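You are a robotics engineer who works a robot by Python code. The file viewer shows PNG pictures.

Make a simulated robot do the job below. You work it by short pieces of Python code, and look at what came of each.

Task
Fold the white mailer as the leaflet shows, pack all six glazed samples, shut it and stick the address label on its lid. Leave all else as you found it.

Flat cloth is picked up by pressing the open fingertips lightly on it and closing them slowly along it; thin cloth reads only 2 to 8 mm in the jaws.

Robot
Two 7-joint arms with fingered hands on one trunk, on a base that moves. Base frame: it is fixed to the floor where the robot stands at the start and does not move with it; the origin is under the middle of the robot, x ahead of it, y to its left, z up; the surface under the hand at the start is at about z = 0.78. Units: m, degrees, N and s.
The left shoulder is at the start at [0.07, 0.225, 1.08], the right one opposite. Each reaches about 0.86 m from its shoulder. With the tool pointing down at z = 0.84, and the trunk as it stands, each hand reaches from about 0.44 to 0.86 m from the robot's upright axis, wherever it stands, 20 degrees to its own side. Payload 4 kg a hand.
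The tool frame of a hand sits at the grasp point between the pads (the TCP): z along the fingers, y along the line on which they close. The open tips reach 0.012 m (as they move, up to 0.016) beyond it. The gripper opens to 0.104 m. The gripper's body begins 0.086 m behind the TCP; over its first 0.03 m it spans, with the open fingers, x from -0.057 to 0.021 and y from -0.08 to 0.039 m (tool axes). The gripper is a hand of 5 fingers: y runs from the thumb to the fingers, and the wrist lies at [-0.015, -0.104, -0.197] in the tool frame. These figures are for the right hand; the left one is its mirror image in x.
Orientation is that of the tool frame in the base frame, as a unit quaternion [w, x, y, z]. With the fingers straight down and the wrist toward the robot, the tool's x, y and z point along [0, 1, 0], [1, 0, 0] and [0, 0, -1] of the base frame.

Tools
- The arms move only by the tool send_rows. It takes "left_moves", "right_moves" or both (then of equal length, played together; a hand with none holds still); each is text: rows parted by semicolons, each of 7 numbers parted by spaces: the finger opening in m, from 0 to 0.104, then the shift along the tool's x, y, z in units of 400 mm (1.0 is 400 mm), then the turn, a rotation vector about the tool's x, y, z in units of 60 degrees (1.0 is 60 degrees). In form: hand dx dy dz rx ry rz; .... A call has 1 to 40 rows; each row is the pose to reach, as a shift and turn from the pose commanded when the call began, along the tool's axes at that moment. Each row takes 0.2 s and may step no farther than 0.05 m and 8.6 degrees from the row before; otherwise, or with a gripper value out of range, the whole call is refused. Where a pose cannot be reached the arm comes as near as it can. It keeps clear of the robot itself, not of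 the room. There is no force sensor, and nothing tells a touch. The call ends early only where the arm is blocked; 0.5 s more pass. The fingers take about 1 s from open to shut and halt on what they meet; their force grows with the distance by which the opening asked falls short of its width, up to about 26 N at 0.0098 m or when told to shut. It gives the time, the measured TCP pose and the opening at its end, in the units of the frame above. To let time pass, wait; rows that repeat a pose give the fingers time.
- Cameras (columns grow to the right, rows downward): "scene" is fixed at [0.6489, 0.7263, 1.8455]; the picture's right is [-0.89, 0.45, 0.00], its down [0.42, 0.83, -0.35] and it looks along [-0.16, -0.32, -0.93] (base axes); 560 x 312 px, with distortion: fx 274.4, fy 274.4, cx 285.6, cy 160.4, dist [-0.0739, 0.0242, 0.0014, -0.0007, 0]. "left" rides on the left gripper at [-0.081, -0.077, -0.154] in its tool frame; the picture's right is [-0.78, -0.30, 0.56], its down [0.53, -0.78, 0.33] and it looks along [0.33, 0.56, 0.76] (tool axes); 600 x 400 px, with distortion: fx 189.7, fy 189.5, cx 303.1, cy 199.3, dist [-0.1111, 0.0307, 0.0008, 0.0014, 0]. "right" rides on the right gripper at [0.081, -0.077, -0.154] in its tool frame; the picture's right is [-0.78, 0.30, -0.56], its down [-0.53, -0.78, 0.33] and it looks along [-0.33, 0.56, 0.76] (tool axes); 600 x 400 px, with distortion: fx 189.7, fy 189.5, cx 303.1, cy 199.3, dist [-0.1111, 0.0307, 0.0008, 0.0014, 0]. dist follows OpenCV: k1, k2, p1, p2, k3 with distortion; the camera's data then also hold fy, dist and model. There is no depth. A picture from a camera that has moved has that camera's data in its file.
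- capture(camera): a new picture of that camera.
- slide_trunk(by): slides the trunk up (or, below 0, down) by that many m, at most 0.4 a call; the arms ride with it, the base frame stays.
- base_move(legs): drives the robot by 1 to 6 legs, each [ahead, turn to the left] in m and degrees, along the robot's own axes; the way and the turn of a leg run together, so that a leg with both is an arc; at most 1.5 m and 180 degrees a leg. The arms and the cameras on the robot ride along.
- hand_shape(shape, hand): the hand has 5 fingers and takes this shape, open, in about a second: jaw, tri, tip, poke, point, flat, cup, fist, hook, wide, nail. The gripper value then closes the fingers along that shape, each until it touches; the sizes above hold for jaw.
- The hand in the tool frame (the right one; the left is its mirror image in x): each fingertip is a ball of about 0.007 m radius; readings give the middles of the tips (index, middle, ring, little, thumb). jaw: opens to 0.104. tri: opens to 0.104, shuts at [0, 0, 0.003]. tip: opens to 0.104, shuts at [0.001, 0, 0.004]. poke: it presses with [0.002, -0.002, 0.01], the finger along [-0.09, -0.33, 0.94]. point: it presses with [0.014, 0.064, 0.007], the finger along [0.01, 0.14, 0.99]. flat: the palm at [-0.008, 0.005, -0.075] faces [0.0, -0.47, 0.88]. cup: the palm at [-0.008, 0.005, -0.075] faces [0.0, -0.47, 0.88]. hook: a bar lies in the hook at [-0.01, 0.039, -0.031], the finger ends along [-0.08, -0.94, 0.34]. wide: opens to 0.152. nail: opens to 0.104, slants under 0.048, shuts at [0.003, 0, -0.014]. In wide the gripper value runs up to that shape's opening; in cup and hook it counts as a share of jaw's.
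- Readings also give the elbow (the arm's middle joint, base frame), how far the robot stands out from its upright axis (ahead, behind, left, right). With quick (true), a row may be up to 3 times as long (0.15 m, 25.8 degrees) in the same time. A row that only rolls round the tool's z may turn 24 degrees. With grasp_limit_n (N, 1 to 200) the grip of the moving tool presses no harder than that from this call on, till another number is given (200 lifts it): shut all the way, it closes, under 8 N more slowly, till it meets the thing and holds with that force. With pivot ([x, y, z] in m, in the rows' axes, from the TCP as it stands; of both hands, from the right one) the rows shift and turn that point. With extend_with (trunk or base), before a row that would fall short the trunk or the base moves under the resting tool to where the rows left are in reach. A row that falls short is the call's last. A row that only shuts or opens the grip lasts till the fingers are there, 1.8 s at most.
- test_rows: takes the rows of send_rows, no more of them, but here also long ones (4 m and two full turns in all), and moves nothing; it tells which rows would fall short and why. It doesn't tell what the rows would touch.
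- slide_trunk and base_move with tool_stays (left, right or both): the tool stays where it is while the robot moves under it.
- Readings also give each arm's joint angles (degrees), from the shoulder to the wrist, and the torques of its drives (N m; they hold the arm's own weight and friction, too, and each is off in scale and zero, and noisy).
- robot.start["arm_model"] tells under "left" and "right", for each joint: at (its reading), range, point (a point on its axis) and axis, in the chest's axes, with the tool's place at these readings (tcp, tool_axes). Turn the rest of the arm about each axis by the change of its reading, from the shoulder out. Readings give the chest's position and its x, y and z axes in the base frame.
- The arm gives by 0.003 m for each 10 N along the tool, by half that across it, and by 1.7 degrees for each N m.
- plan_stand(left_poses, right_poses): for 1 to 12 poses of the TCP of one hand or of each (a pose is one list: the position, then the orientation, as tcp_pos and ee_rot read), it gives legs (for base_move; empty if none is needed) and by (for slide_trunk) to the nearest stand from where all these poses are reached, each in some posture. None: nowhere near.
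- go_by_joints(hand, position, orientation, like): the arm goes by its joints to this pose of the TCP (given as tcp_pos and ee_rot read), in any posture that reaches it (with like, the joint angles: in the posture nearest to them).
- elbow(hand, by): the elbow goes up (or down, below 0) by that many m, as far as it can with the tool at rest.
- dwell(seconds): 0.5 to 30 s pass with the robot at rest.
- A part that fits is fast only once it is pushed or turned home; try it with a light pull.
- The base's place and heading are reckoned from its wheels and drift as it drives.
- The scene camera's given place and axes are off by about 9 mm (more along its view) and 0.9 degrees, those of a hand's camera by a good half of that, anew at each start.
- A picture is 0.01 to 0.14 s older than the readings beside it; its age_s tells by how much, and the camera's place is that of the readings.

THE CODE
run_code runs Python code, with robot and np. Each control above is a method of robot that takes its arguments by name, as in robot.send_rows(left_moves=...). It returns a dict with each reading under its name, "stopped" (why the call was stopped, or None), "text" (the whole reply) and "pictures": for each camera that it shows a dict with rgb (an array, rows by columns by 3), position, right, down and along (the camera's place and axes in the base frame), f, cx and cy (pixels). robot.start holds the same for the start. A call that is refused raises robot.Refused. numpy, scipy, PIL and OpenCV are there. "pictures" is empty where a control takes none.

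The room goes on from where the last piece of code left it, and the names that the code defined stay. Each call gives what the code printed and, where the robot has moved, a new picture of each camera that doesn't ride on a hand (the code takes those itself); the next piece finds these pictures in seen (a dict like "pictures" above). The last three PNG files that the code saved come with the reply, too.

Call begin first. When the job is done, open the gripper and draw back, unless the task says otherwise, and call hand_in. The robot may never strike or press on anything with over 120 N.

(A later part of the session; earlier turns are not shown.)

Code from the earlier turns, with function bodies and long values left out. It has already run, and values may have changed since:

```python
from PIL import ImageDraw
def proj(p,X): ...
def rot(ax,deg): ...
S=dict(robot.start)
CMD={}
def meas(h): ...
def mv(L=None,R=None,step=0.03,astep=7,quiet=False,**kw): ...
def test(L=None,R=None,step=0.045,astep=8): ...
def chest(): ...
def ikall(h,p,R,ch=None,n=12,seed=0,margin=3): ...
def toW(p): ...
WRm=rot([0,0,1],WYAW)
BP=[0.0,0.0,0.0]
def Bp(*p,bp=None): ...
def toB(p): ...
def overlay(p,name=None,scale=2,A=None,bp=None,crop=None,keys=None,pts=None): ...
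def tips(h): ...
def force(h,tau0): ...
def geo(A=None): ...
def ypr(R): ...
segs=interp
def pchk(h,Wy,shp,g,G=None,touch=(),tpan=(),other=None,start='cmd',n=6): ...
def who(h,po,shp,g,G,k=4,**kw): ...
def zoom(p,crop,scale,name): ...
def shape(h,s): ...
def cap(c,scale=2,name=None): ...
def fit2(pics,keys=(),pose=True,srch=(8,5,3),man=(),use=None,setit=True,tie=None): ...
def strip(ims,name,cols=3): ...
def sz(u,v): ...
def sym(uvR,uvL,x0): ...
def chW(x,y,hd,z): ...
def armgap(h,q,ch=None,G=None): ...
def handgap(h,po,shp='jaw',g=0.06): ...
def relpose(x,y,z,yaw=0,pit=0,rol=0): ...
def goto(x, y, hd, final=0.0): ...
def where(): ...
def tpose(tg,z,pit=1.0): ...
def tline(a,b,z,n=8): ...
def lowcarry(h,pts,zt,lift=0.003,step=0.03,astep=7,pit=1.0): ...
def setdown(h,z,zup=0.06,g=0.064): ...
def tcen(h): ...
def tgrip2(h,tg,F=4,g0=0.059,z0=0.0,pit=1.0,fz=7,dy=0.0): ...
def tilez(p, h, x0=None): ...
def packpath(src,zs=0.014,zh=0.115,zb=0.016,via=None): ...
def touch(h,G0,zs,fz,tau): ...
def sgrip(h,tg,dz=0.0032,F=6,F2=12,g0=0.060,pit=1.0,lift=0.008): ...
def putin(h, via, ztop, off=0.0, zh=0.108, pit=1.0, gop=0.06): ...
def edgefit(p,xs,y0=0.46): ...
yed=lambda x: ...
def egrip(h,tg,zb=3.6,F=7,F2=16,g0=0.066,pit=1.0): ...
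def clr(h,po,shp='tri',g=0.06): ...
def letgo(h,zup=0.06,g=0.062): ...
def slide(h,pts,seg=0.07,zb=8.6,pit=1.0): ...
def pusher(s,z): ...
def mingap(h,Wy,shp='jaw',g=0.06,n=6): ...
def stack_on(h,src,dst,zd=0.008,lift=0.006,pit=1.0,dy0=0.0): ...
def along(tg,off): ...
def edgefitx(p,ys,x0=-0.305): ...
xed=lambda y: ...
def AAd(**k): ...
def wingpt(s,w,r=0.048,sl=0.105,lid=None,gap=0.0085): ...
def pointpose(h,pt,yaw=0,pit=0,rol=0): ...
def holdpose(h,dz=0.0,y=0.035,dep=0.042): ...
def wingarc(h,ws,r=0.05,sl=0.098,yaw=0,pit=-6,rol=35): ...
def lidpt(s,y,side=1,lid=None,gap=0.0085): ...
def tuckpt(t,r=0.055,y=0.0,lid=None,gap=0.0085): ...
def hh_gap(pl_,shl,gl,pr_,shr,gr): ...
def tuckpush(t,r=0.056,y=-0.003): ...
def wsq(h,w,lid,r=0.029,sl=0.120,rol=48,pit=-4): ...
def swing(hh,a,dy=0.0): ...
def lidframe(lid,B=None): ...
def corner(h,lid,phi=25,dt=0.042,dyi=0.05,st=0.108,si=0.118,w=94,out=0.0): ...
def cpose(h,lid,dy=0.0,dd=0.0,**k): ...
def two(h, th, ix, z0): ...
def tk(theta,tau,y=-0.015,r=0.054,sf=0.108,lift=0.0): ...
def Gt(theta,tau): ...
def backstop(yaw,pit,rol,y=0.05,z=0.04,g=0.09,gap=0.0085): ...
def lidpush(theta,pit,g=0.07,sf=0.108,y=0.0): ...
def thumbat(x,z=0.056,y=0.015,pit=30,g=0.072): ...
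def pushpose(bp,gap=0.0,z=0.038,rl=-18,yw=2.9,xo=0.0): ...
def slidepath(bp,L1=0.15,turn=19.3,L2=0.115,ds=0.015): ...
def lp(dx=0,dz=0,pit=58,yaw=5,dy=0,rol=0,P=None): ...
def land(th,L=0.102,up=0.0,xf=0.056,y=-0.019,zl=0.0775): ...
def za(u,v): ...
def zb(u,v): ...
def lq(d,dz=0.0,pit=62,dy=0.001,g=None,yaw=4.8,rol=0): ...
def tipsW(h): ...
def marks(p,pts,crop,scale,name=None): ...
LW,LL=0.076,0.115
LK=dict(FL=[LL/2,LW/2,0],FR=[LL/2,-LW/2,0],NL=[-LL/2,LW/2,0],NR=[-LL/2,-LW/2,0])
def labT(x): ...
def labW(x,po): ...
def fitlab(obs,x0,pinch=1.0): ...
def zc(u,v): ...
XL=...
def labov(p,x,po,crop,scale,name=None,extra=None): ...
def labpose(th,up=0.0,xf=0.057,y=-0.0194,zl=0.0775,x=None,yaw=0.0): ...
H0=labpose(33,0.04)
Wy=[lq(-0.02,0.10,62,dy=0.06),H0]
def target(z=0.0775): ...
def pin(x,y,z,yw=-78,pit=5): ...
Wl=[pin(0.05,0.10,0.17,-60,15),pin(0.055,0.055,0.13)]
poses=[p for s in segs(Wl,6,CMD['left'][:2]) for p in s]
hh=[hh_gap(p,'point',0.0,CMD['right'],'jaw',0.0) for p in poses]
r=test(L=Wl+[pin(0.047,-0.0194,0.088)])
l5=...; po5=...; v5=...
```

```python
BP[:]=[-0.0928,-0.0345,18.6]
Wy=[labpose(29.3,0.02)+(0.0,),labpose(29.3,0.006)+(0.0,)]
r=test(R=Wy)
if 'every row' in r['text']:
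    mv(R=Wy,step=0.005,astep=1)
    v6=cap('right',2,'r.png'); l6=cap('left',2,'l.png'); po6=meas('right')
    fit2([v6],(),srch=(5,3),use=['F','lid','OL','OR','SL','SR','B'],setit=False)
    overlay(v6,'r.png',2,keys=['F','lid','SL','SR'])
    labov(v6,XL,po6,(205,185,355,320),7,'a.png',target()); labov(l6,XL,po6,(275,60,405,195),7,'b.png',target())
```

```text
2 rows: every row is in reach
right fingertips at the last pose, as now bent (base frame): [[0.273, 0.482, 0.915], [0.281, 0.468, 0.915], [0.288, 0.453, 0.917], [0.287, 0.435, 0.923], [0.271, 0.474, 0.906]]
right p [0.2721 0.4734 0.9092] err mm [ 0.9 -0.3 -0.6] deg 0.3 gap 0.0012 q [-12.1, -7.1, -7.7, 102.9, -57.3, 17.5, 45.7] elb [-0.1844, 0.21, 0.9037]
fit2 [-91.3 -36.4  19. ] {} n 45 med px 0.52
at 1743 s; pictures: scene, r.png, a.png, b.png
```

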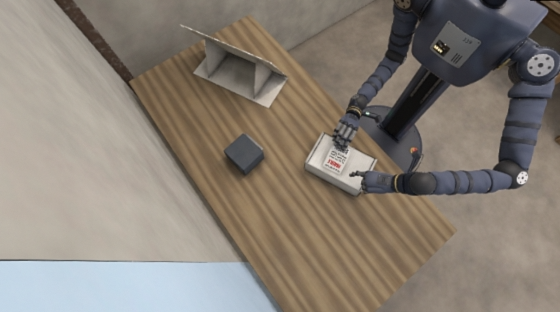

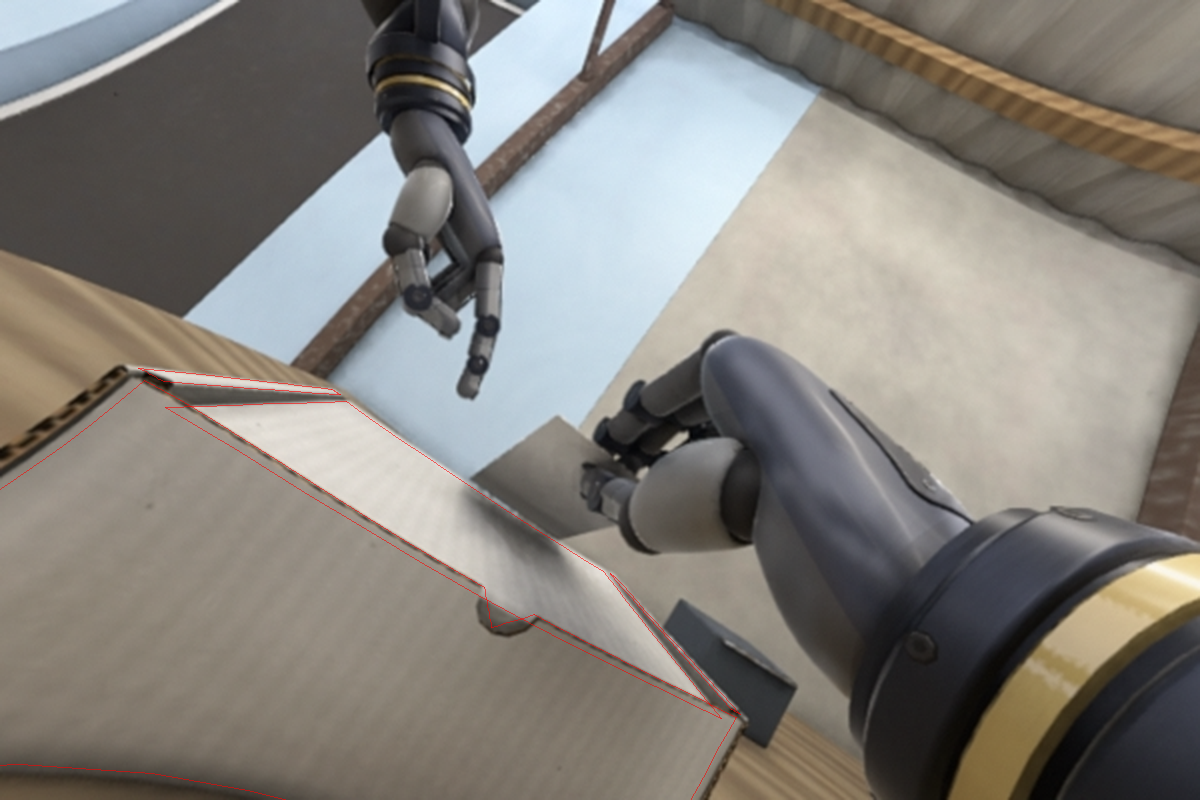

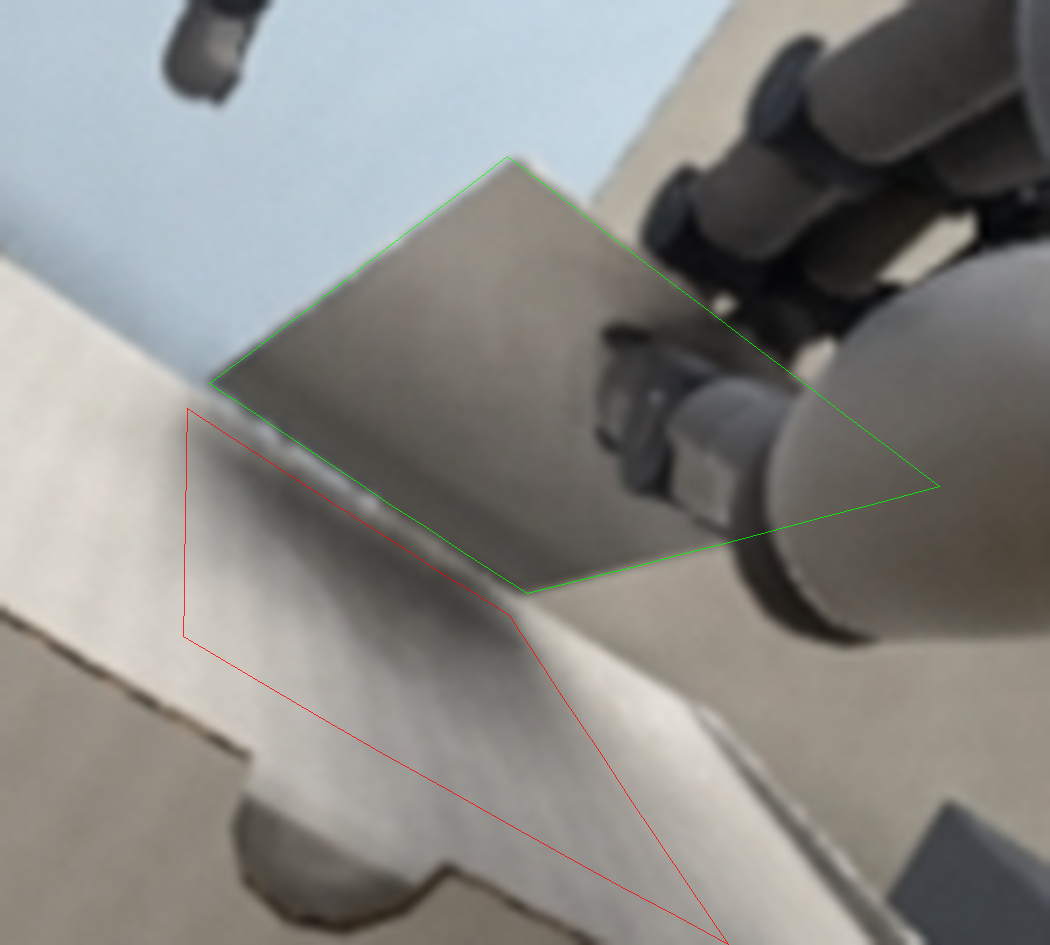

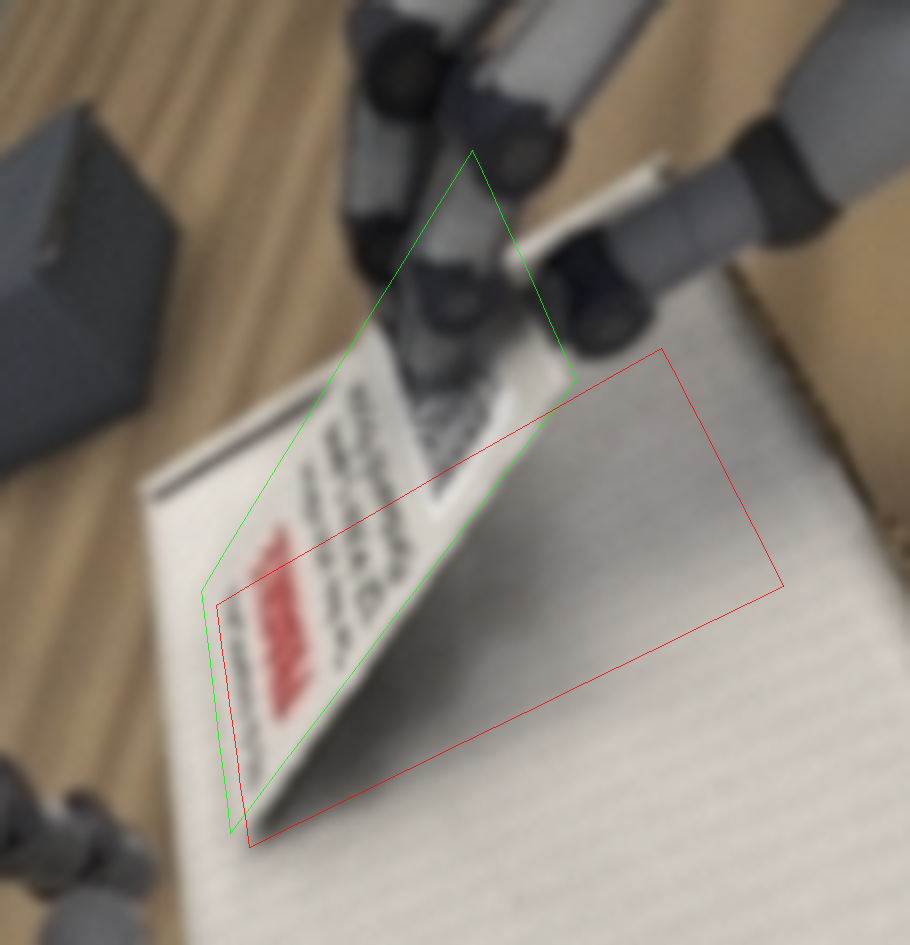

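```python
BP[:]=[-0.0918,-0.0357,18.8]
P29=labpose(29.3,0.0,zl=0.077)
def arc(th,L=0.096,dx=0.0,dz=0.0):
    a,b=np.radians(th),np.radians(29.3)
    return (P29[0]+WRm@rot([0,0,1],BP[2])@np.array([-L*(np.cos(a)-np.cos(b))+dx,0,L*(np.sin(a)-np.sin(b))+dz]),P29[1])
r=test(R=[arc(29.3),arc(20),arc(14),arc(14,dx=-0.03,dz=0.004),arc(14,dx=-0.05,dz=0.05)])
print(who('right',arc(14),'jaw',0.0,geo(),k=6))
if 'every row' in r['text']:
    tauR=np.array(S['right_joint torques'])
    mv(R=[arc(29.3,dz=0.003)+(0.0,),arc(29.3)+(0.0,)],step=0.002,quiet=True); print(force('right',tauR).round(1))
    a=zoom(cap('right',2,'r.png'),(205,185,355,320),4.5,None)
    mv(R=[arc(t)+(0.0,) for t in (27,25,23,21)],step=0.002); print(force('right',tauR).round(1))
    v7=cap('right',2,'r.png'); l7=cap('left',2,'l.png'); po7=meas('right')
    strip([a,labov(v7,XL,po7,(205,185,355,320),4.5,None,target())],'a.png'); labov(l7,XL,po7,(275,60,405,195),7,'l.png',target())
```

```text
6 rows: every row is in reach
right fingertips at the last pose, as now bent (base frame): [[0.223, 0.449, 0.935], [0.232, 0.436, 0.935], [0.239, 0.421, 0.937], [0.238, 0.403, 0.943], [0.222, 0.441, 0.925]]
{'t1': 6, 't2': 9, 'ttip': 9, 'itip': 21, 'mtip': 22, 'i2': 25}
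[2.5 0.9 0.3]
right p [0.2671 0.4695 0.8901] err mm [-0.5 -0.1 -0.7] deg 0.3 gap 0.0017 q [-12.0, -2.0, -11.3, 100.1, -34.3, 16.9, 26.1] elb [-0.1808, 0.188, 0.9067]
[ 1.8  1.5 -0.3]
at 1746 s; pictures: scene, r.png, a.png, l.png
```

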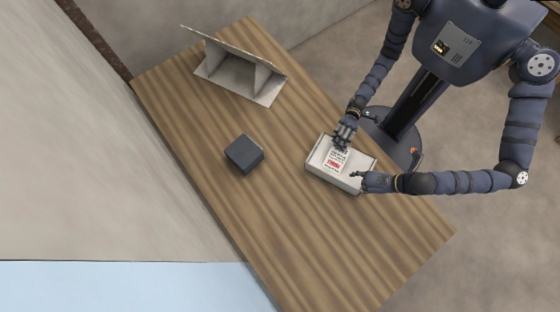

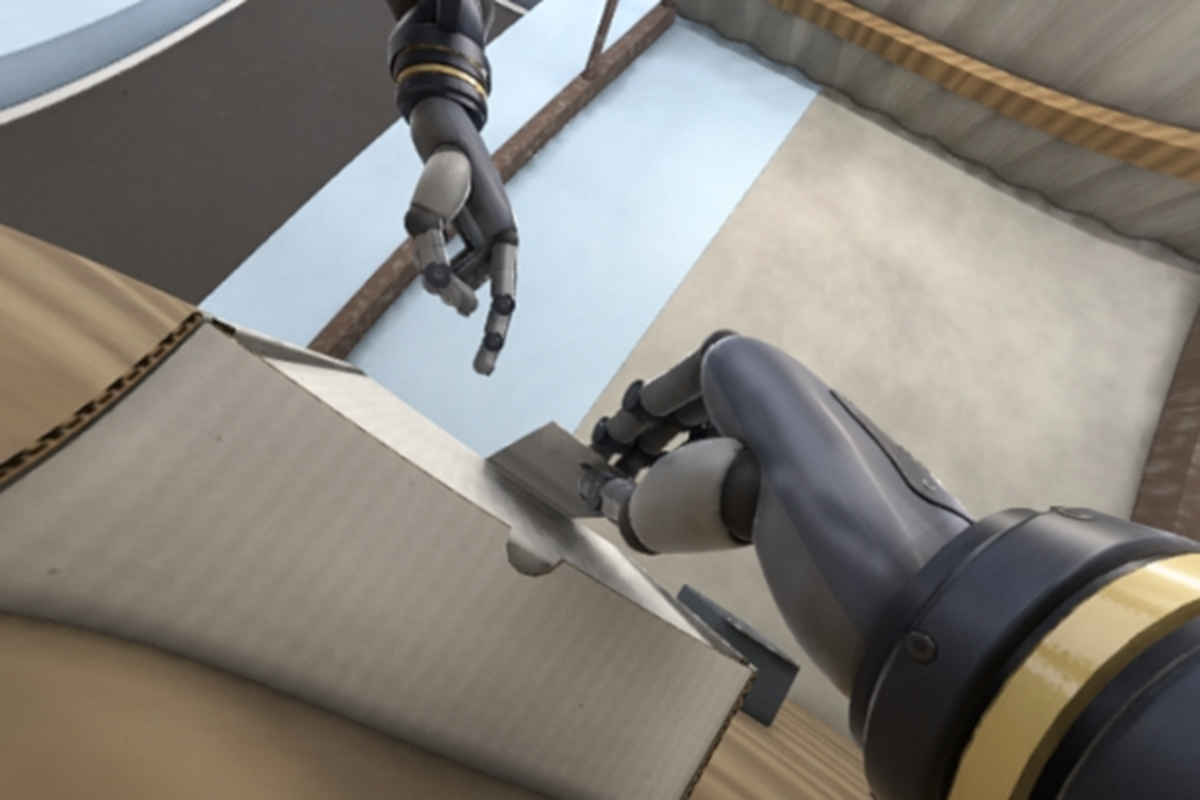

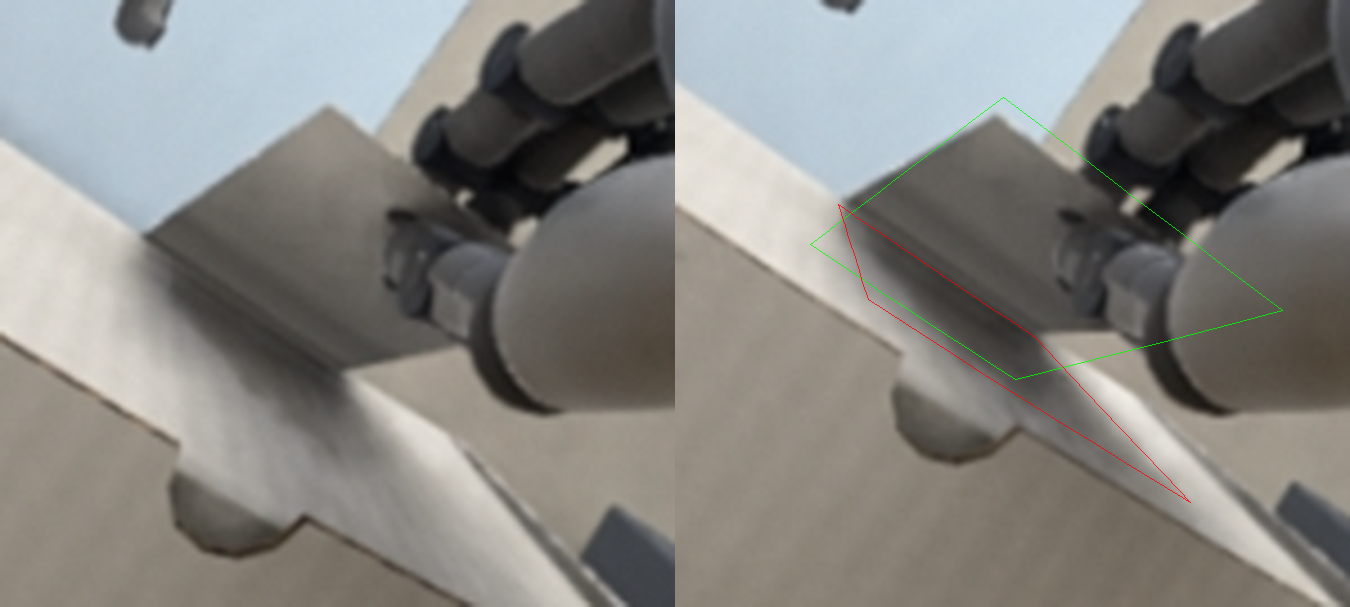

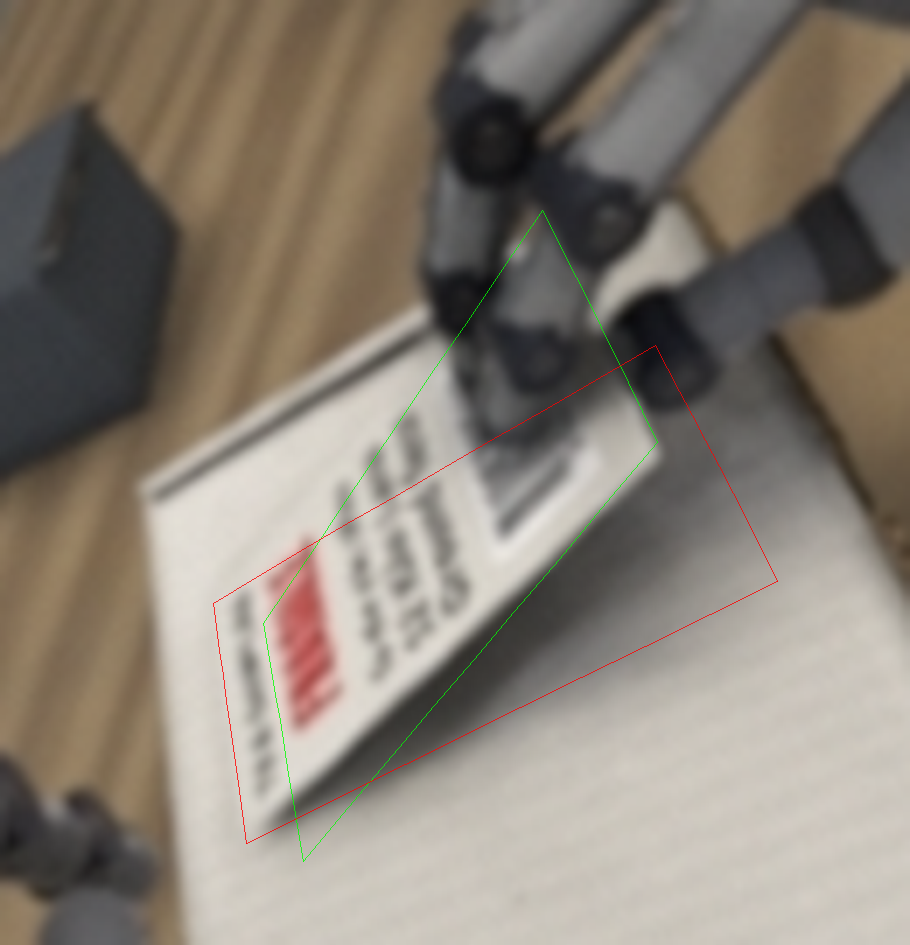

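```python
mv(R=[arc(t)+(0.0,) for t in (19,17,15,13.5)],step=0.002); print(force('right',tauR).round(1)); print(tips('right').round(1))
Wl=[pin(0.049,-0.0194,0.115),pin(0.047,-0.0194,0.097)]
poses=[p for s in segs(Wl,6,CMD['left'][:2]) for p in s]
hh=[hh_gap(p,'point',0.0,CMD['right'],'jaw',0.0) for p in poses]; print(min(h[2] for h in hh))
if min(h[2] for h in hh)>25:
    mv(L=Wl,step=0.012); tauL=np.array(S['left_joint torques']); print(tips('left').round(1))
v7=cap('right',2,'r.png'); l7=cap('left',2,'l.png'); po7=meas('right')
def tgov(p,crop,scale,name=None):
    I=zoom(p,crop,scale,None); d=ImageDraw.Draw(I,'RGBA'); P=target()
    for a,b in zip(P,P[1:]+P[:1]):
        uv=(proj(p,a+np.linspace(0,1,10)[:,None]*(b-a))+0.5-np.array(crop[:2]))*scale; d.line([tuple(u) for u in uv],fill=(255,0,0,170))
    if name: I.save(name)
    return I
tgov(v7,(205,165,355,300),7,'r.png'); tgov(l7,(250,50,480,260),5,'l.png')
```

```text
right p [0.2633 0.4666 0.8786] err mm [-1.1 -1.  -0.2] deg 0.4 gap 0.0018 q [-12.5, -1.6, -11.5, 98.3, -29.6, 18.7, 21.4] elb [-0.1816, 0.1832, 0.9014]
[ 3.8  2.9 -0.4]
[[-35.8 -13.7 102.9]
 [-35.7 -31.8 104. ]
 [-38.2 -47.6 104.4]
 [-48.9 -62.3 111.5]
 [-41.5 -21.1  93.4]]
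62
left p [0.3029 0.5699 0.8704] err mm [-0.9  0.3 -1.1] deg 0.3 gap 0.0002 q [52.1, 24.0, -60.1, 79.6, 68.6, -54.3, -22.0] elb [-0.0524, 0.8008, 1.0436]
[[ 45.3 -18.7  95.9]
 [ 54.6  58.9 146.7]
 [ 67.8  66.  152.1]
 [ 80.6  68.5 156.3]
 [ 34.6  14.8 119.6]]
at 1751 s; pictures: scene, r.png, l.png
```

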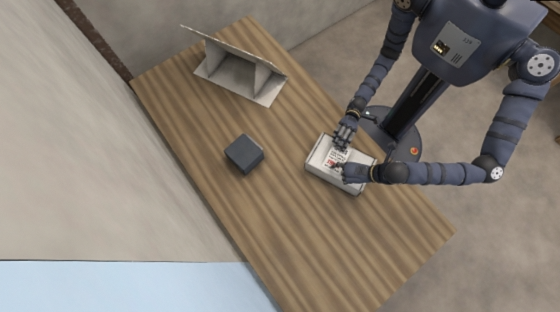

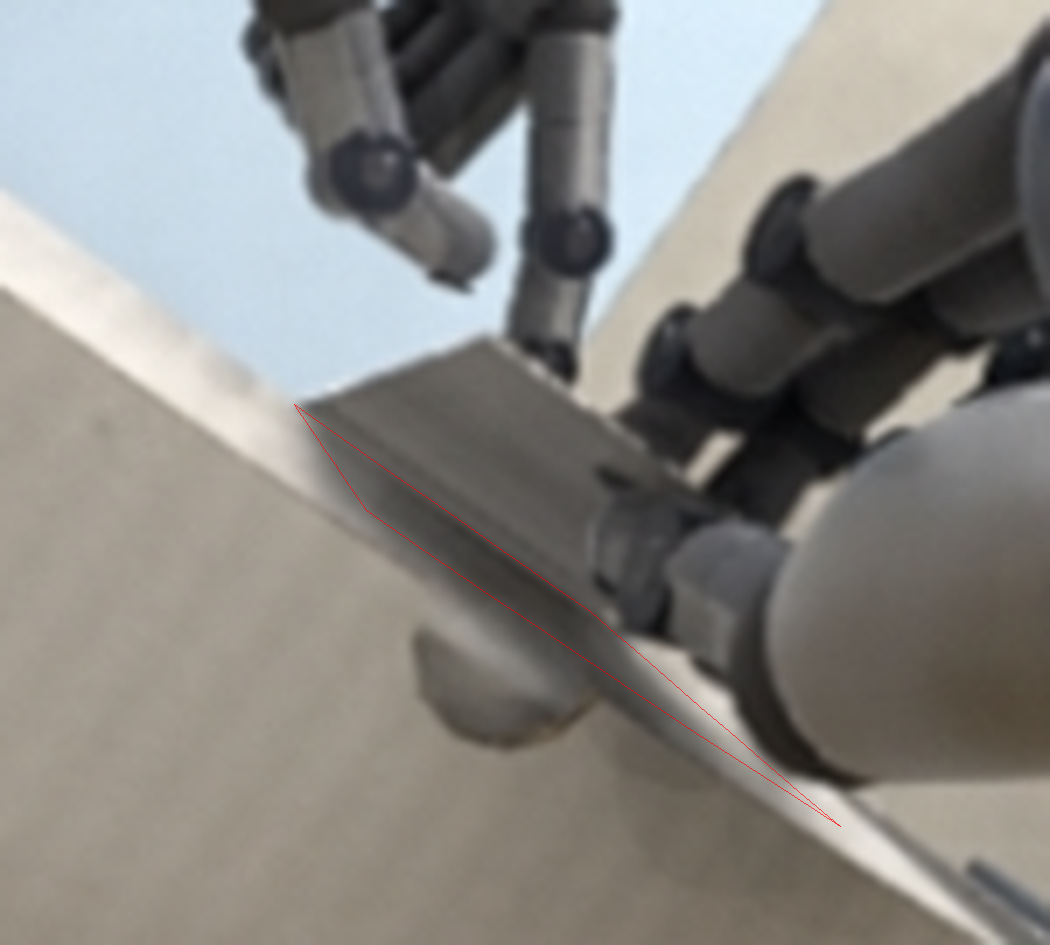

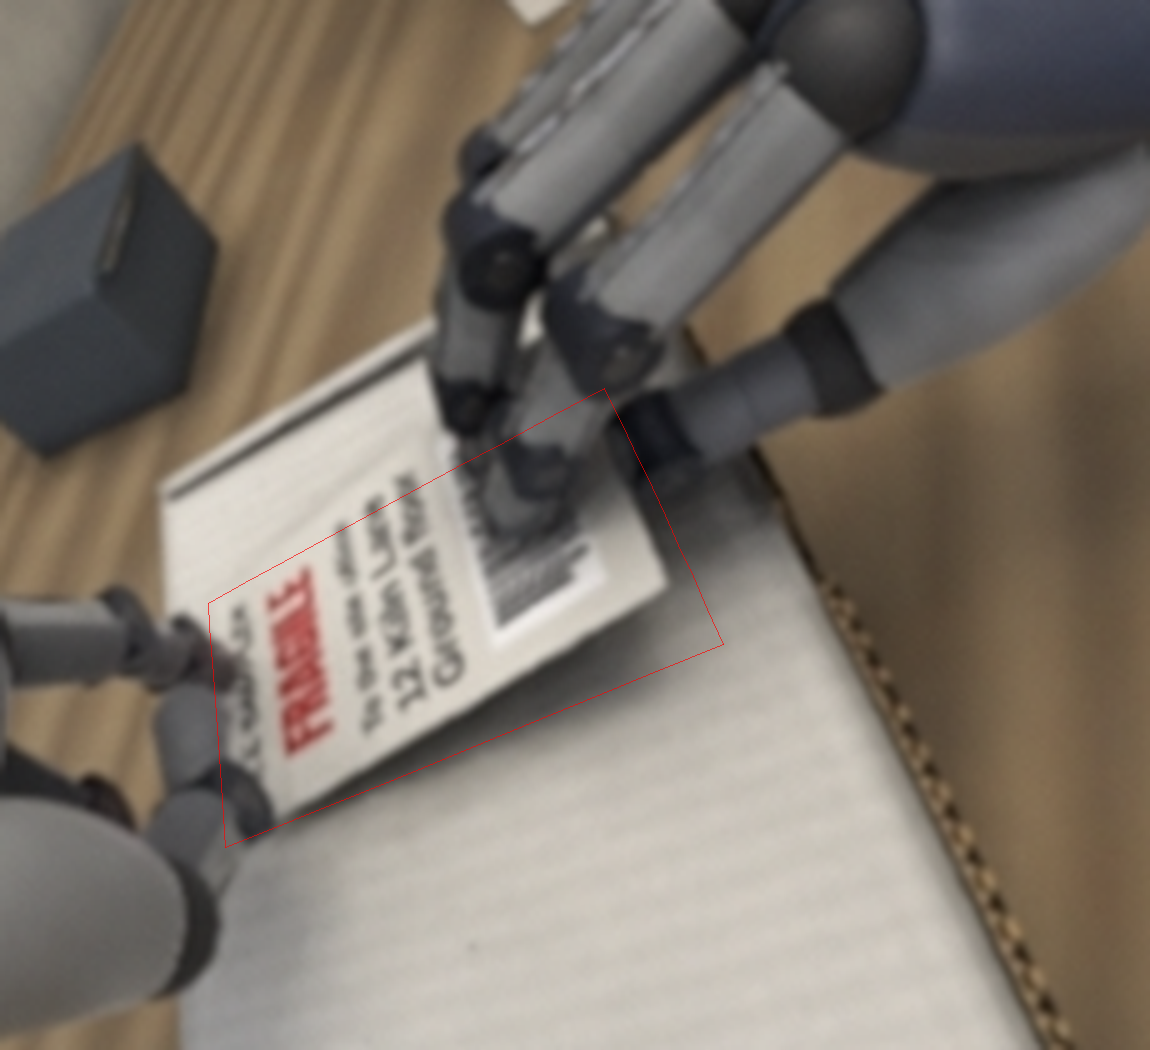

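```python
mv(L=[pin(0.048,-0.0194,0.093)],step=0.002,quiet=True); tauL=np.array(S['left_joint torques'])
for z in np.arange(0.0905,0.0805,-0.0015):
    mv(L=[pin(0.048,-0.0194,z)],step=0.002,quiet=True); f=force('left',tauL); print(round(z,4),tips('left')[0].round(1),f.round(1))
    if f[2]>3.0: break
zpin=z
v7=cap('right',2,'r.png'); l7=cap('left',2,'l.png')
tgov(v7,(205,165,355,300),7,'r.png'); tgov(l7,(250,50,480,260),5,'l.png')
```

```text
0.0905 [ 44.9 -19.5  90. ] [ 0.3  0.1 -0.2]
0.089 [ 45.6 -19.2  89. ] [ 0.1  0.3 -0.1]
0.0875 [ 44.9 -19.7  87. ] [0.1 0.2 0.4]
0.086 [ 46.1 -19.2  87.7] [ 0.8 -0.7  0.5]
0.0845 [ 47.2 -18.6  85.8] [-0.  -0.3  3.5]
at 1755 s; pictures: scene, r.png, l.png
```

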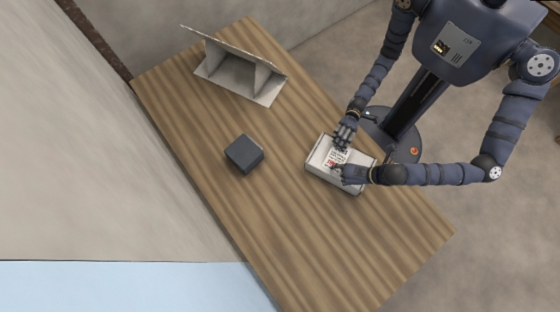

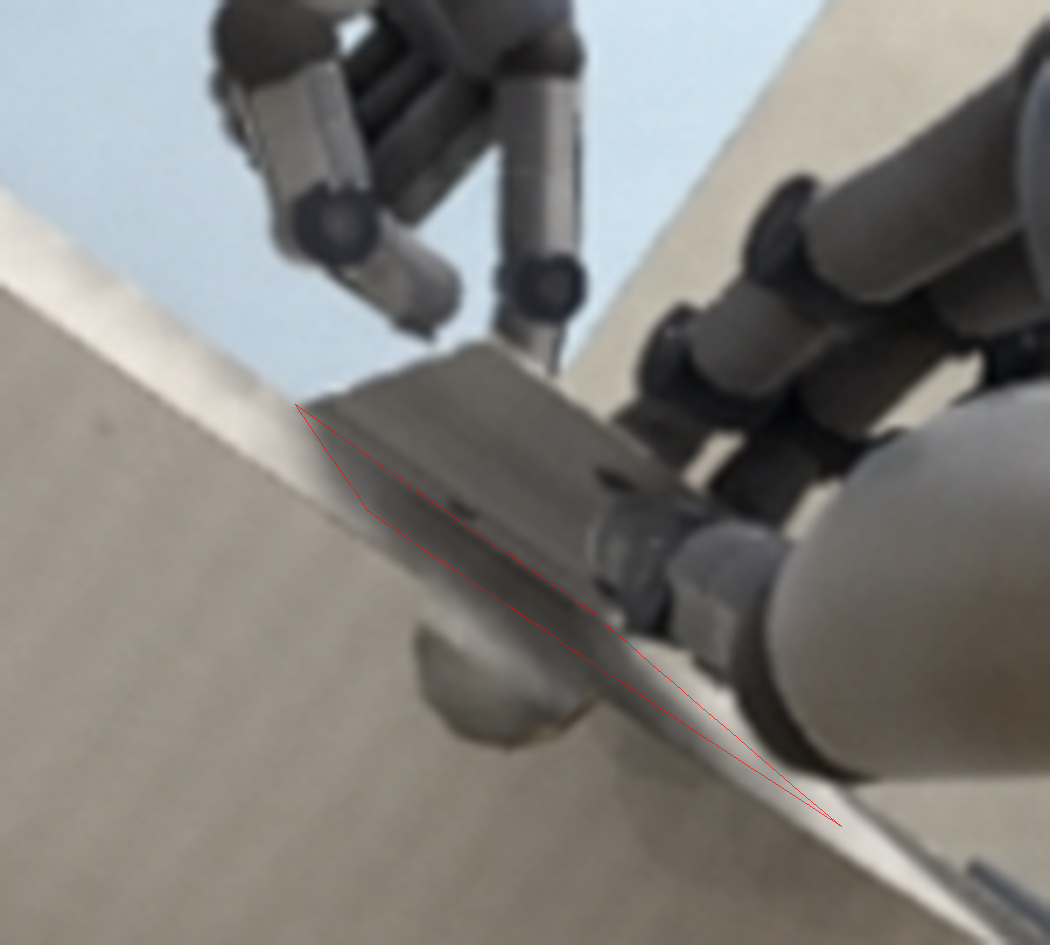

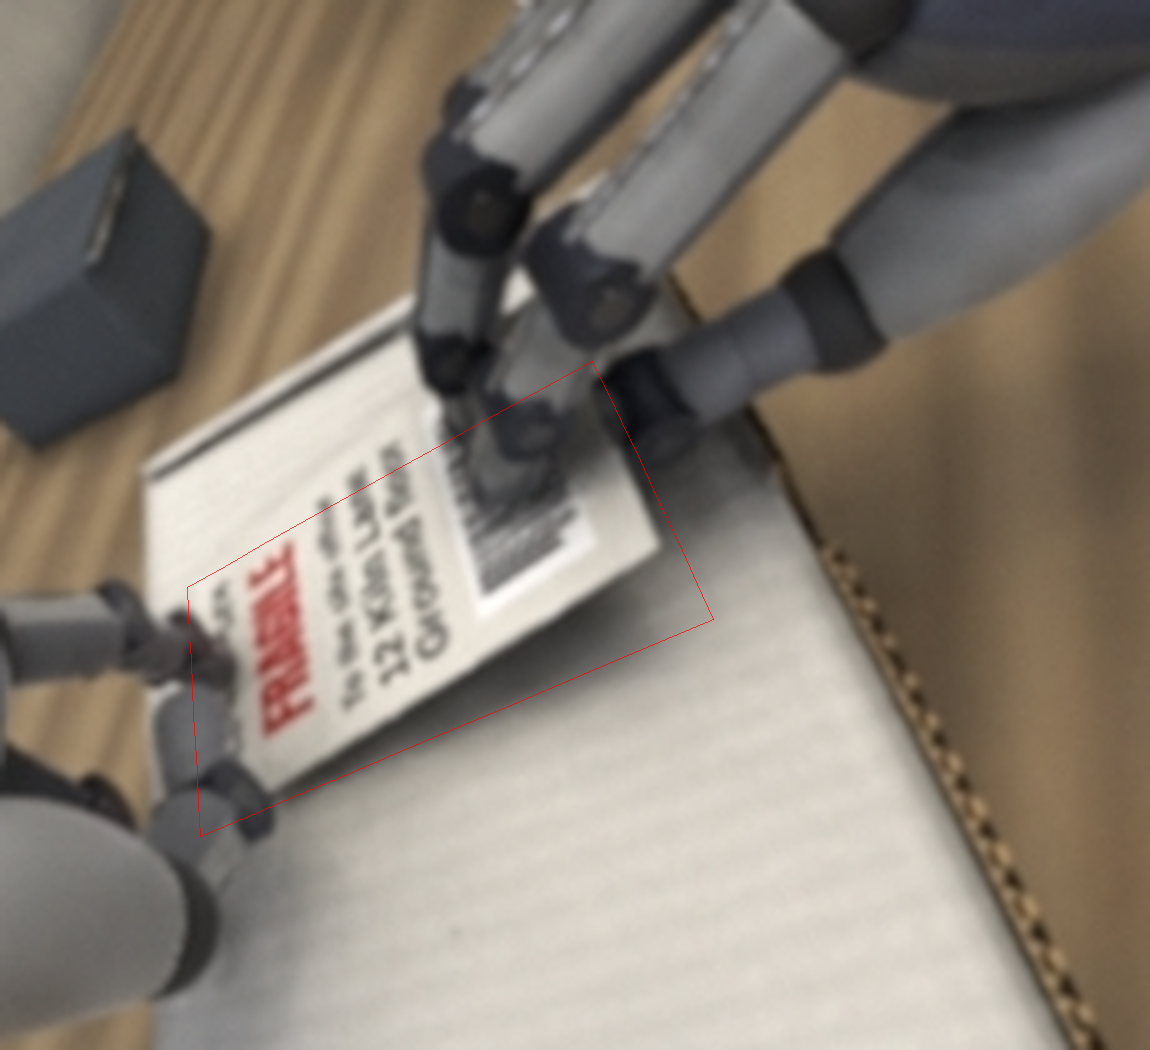

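```python
tauR=np.array(S['right_joint torques'])
mv(R=[arc(13.5,dz=0.002)+(0.007,),arc(13.5,dz=0.0055)+(0.014,),arc(13.5,dz=0.0055)+(0.014,)],step=0.002)
print(tips('right').round(1),force('right',tauR).round(1),force('left',tauL).round(1))
v7=cap('right',2,'r.png'); l7=cap('left',2,'l.png')
tgov(v7,(205,165,355,300),7,'r.png'); tgov(l7,(250,50,480,260),5,'l.png')
```

```text
right p [0.2659 0.4682 0.8836] err mm [ 1.5  0.6 -0.7] deg 0.5 gap 0.0168 q [-12.3, -1.1, -12.0, 99.3, -29.6, 17.4, 21.9] elb [-0.18, 0.179, 0.9007]
[[-29.3 -13.5 113.4]
 [-29.6 -30.9 115.2]
 [-32.1 -47.3 119.9]
 [-40.5 -60.3 126.9]
 [-42.9 -22.2  87.1]] [0.4 0.5 0.5] [ 0.2 -1.1  2.5]
at 1756 s; pictures: scene, r.png, l.png
```

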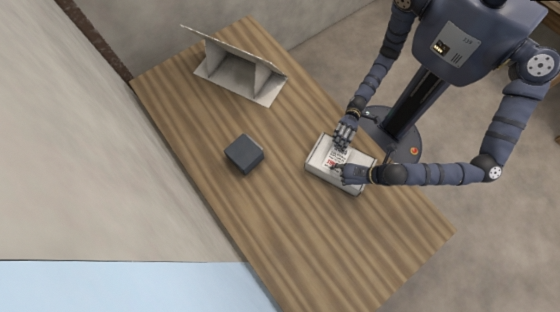

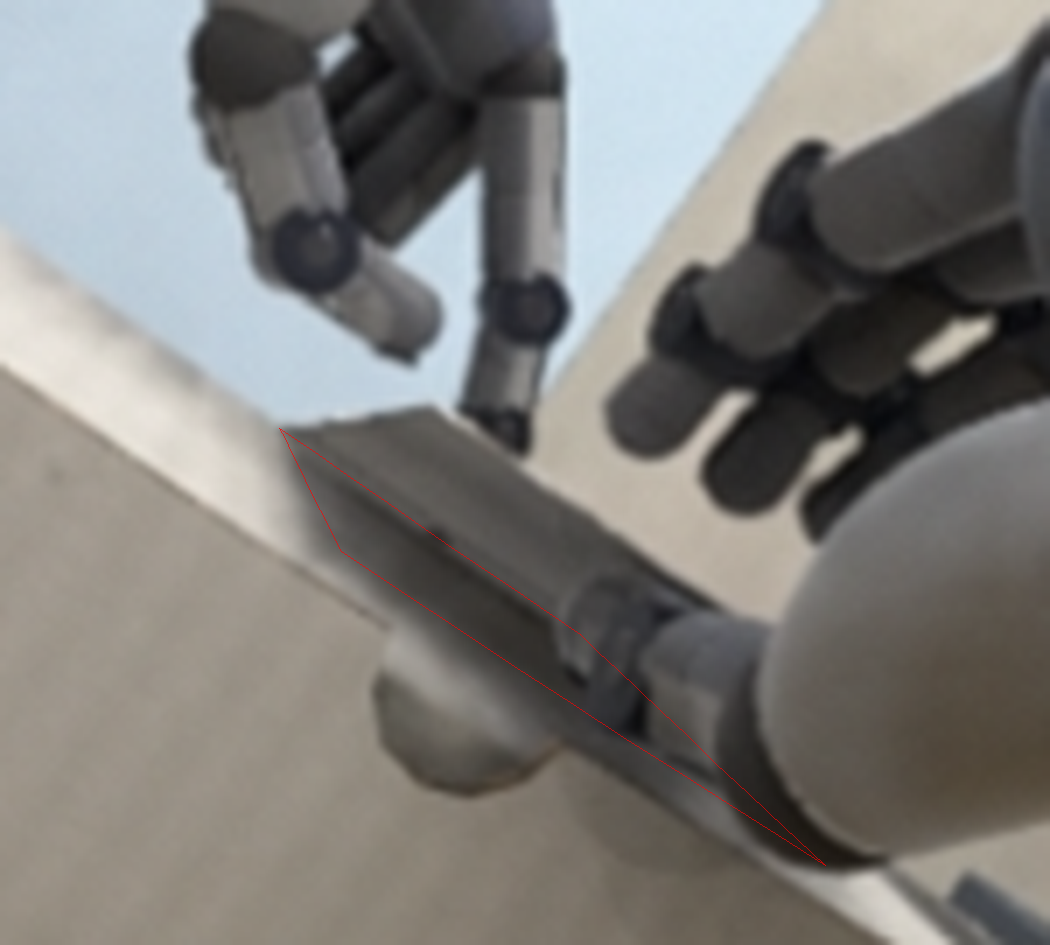

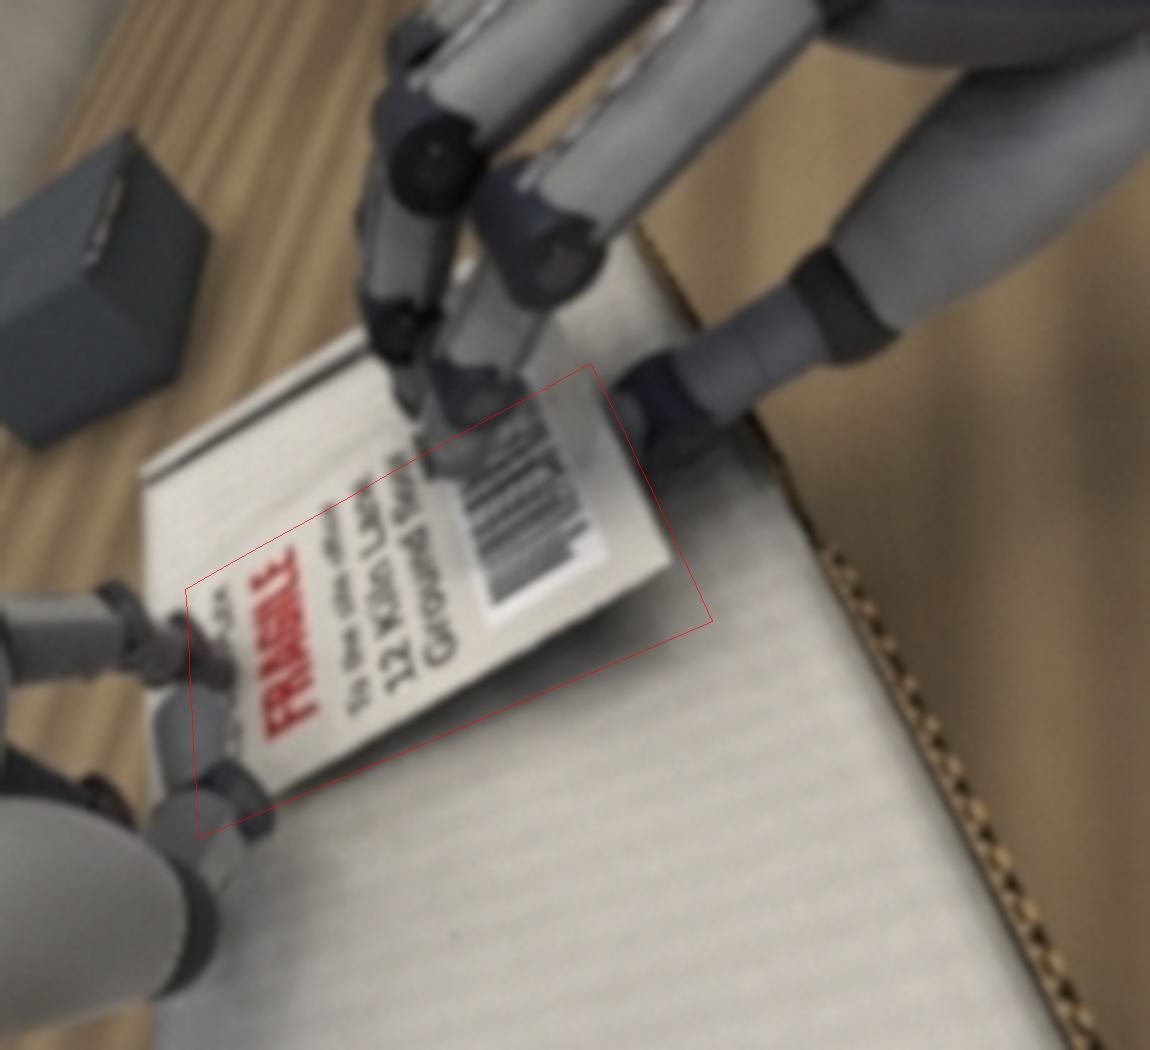

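```python
mv(L=[pin(0.048,-0.0194,zpin-0.0008)],step=0.002,quiet=True); print(force('left',tauL).round(1))
mv(R=[arc(13.5,dx=-0.012,dz=0.0065)+(0.014,)],step=0.002); print(tips('right')[4].round(1),force('right',tauR).round(1),force('left',tauL).round(1))
a=tgov(cap('left',2,'l.png'),(260,80,440,240),4)
mv(R=[arc(13.5,dx=-0.034,dz=0.0065)+(0.014,)],step=0.002); print(tips('right')[4].round(1),force('right',tauR).round(1),force('left',tauL).round(1))
v7=cap('right',2,'r.png'); l7=cap('left',2,'l.png')
tgov(v7,(205,165,355,300),7,'r.png'); strip([a,tgov(l7,(260,80,440,240),4)],'l.png')
```

```text
[ 0.9 -0.9  3.1]
right p [0.2542 0.4633 0.8843] err mm [-0.  2. -1.] deg 0.5 gap 0.0135 q [-14.4, -0.8, -11.9, 101.2, -29.5, 17.7, 21.6] elb [-0.1897, 0.1765, 0.9041]
[-53.8 -20.5  89.1] [2.2 0.7 0.1] [ 1.  -2.   2.1]
right p [0.2347 0.4504 0.8855] err mm [-0.9  0.8  0.2] deg 0.4 gap 0.0125 q [-18.1, 0.1, -11.6, 104.3, -29.1, 18.5, 21.4] elb [-0.2083, 0.1646, 0.9093]
[-77.2 -21.1  90.3] [4.1 2.4 0. ] [ 1.6 -1.7  0.1]
at 1761 s; pictures: scene, r.png, l.png
```

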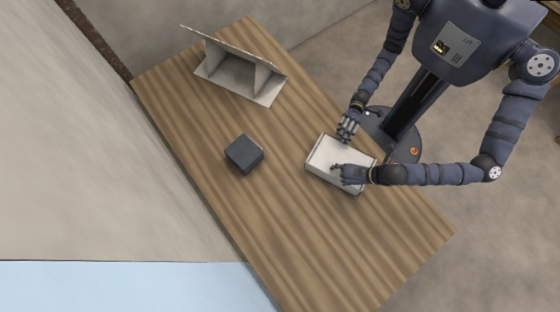

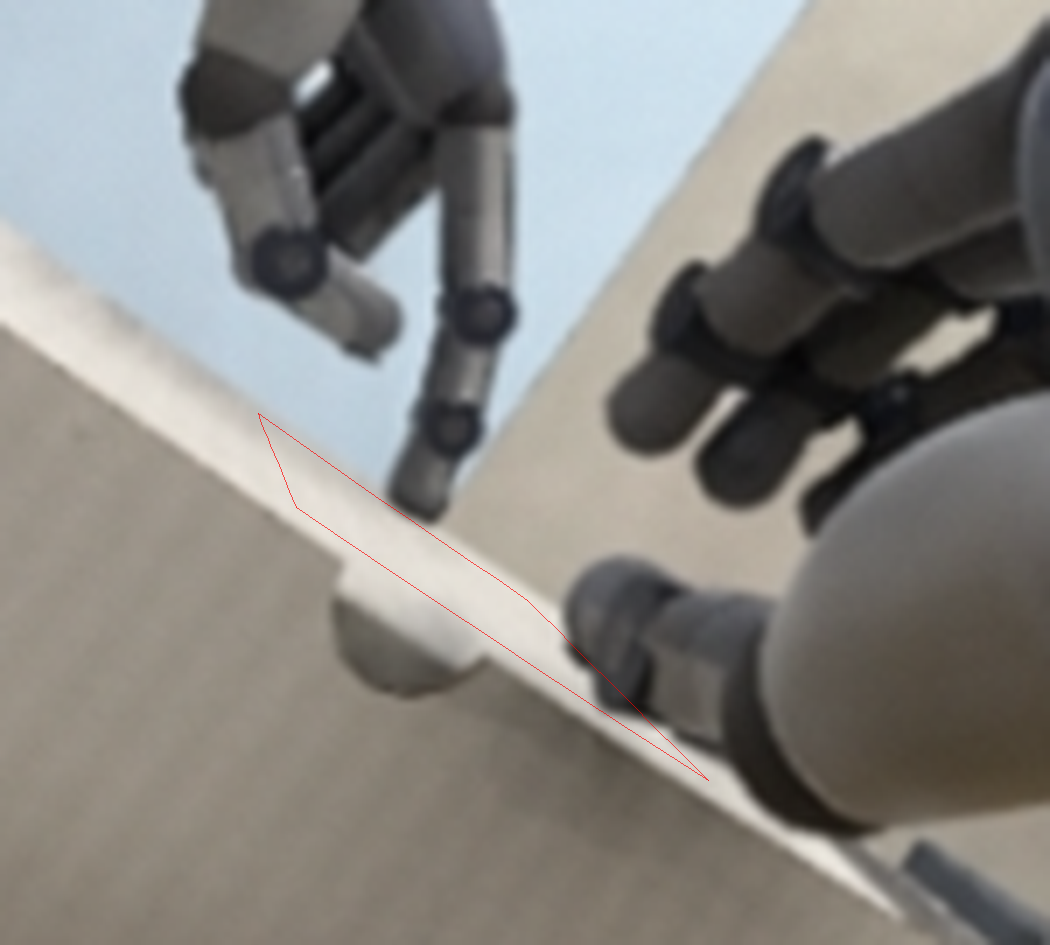

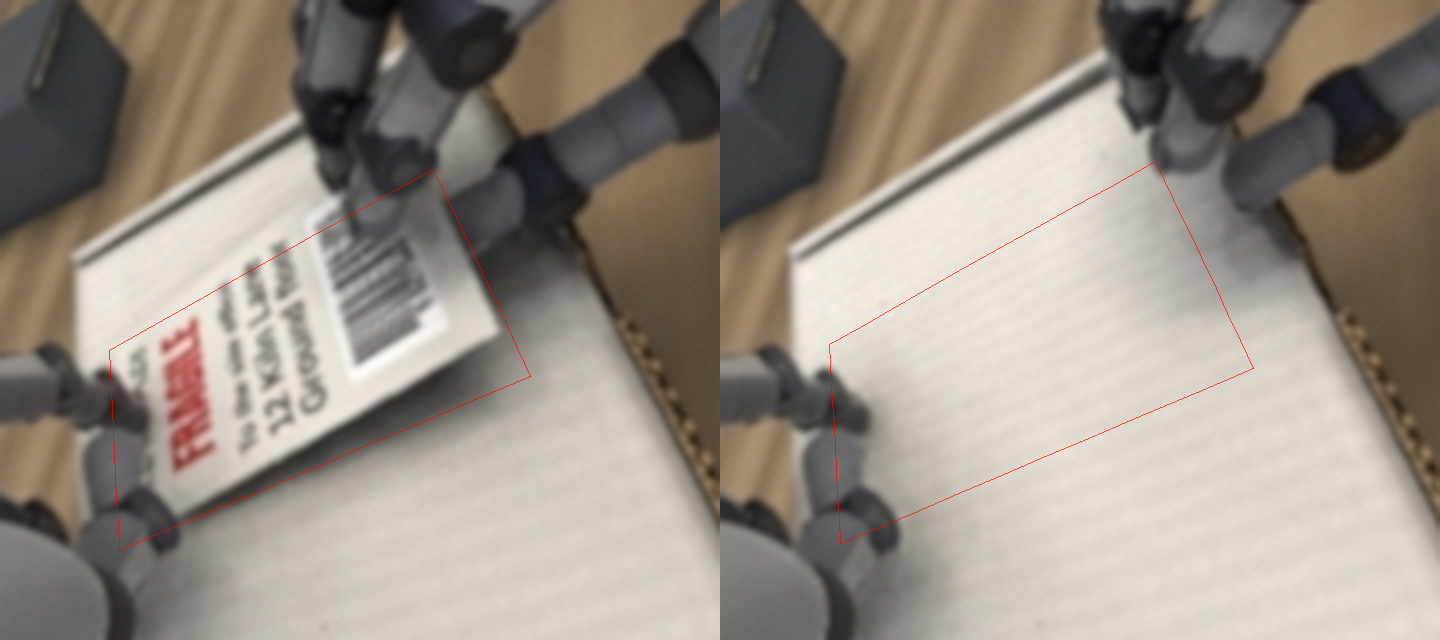

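```python
s8=cap('scene',2.5,'s.png'); v8=cap('right',2,'r.png'); l8=cap('left',2,'l.png'); print(tips('left')[0].round(1),force('left',tauL).round(1))
```

```text
[ 47.1 -17.6  81.2] [ 1.6 -1.7  0.1]
at 1761 s; pictures: s.png, r.png, l.png
```

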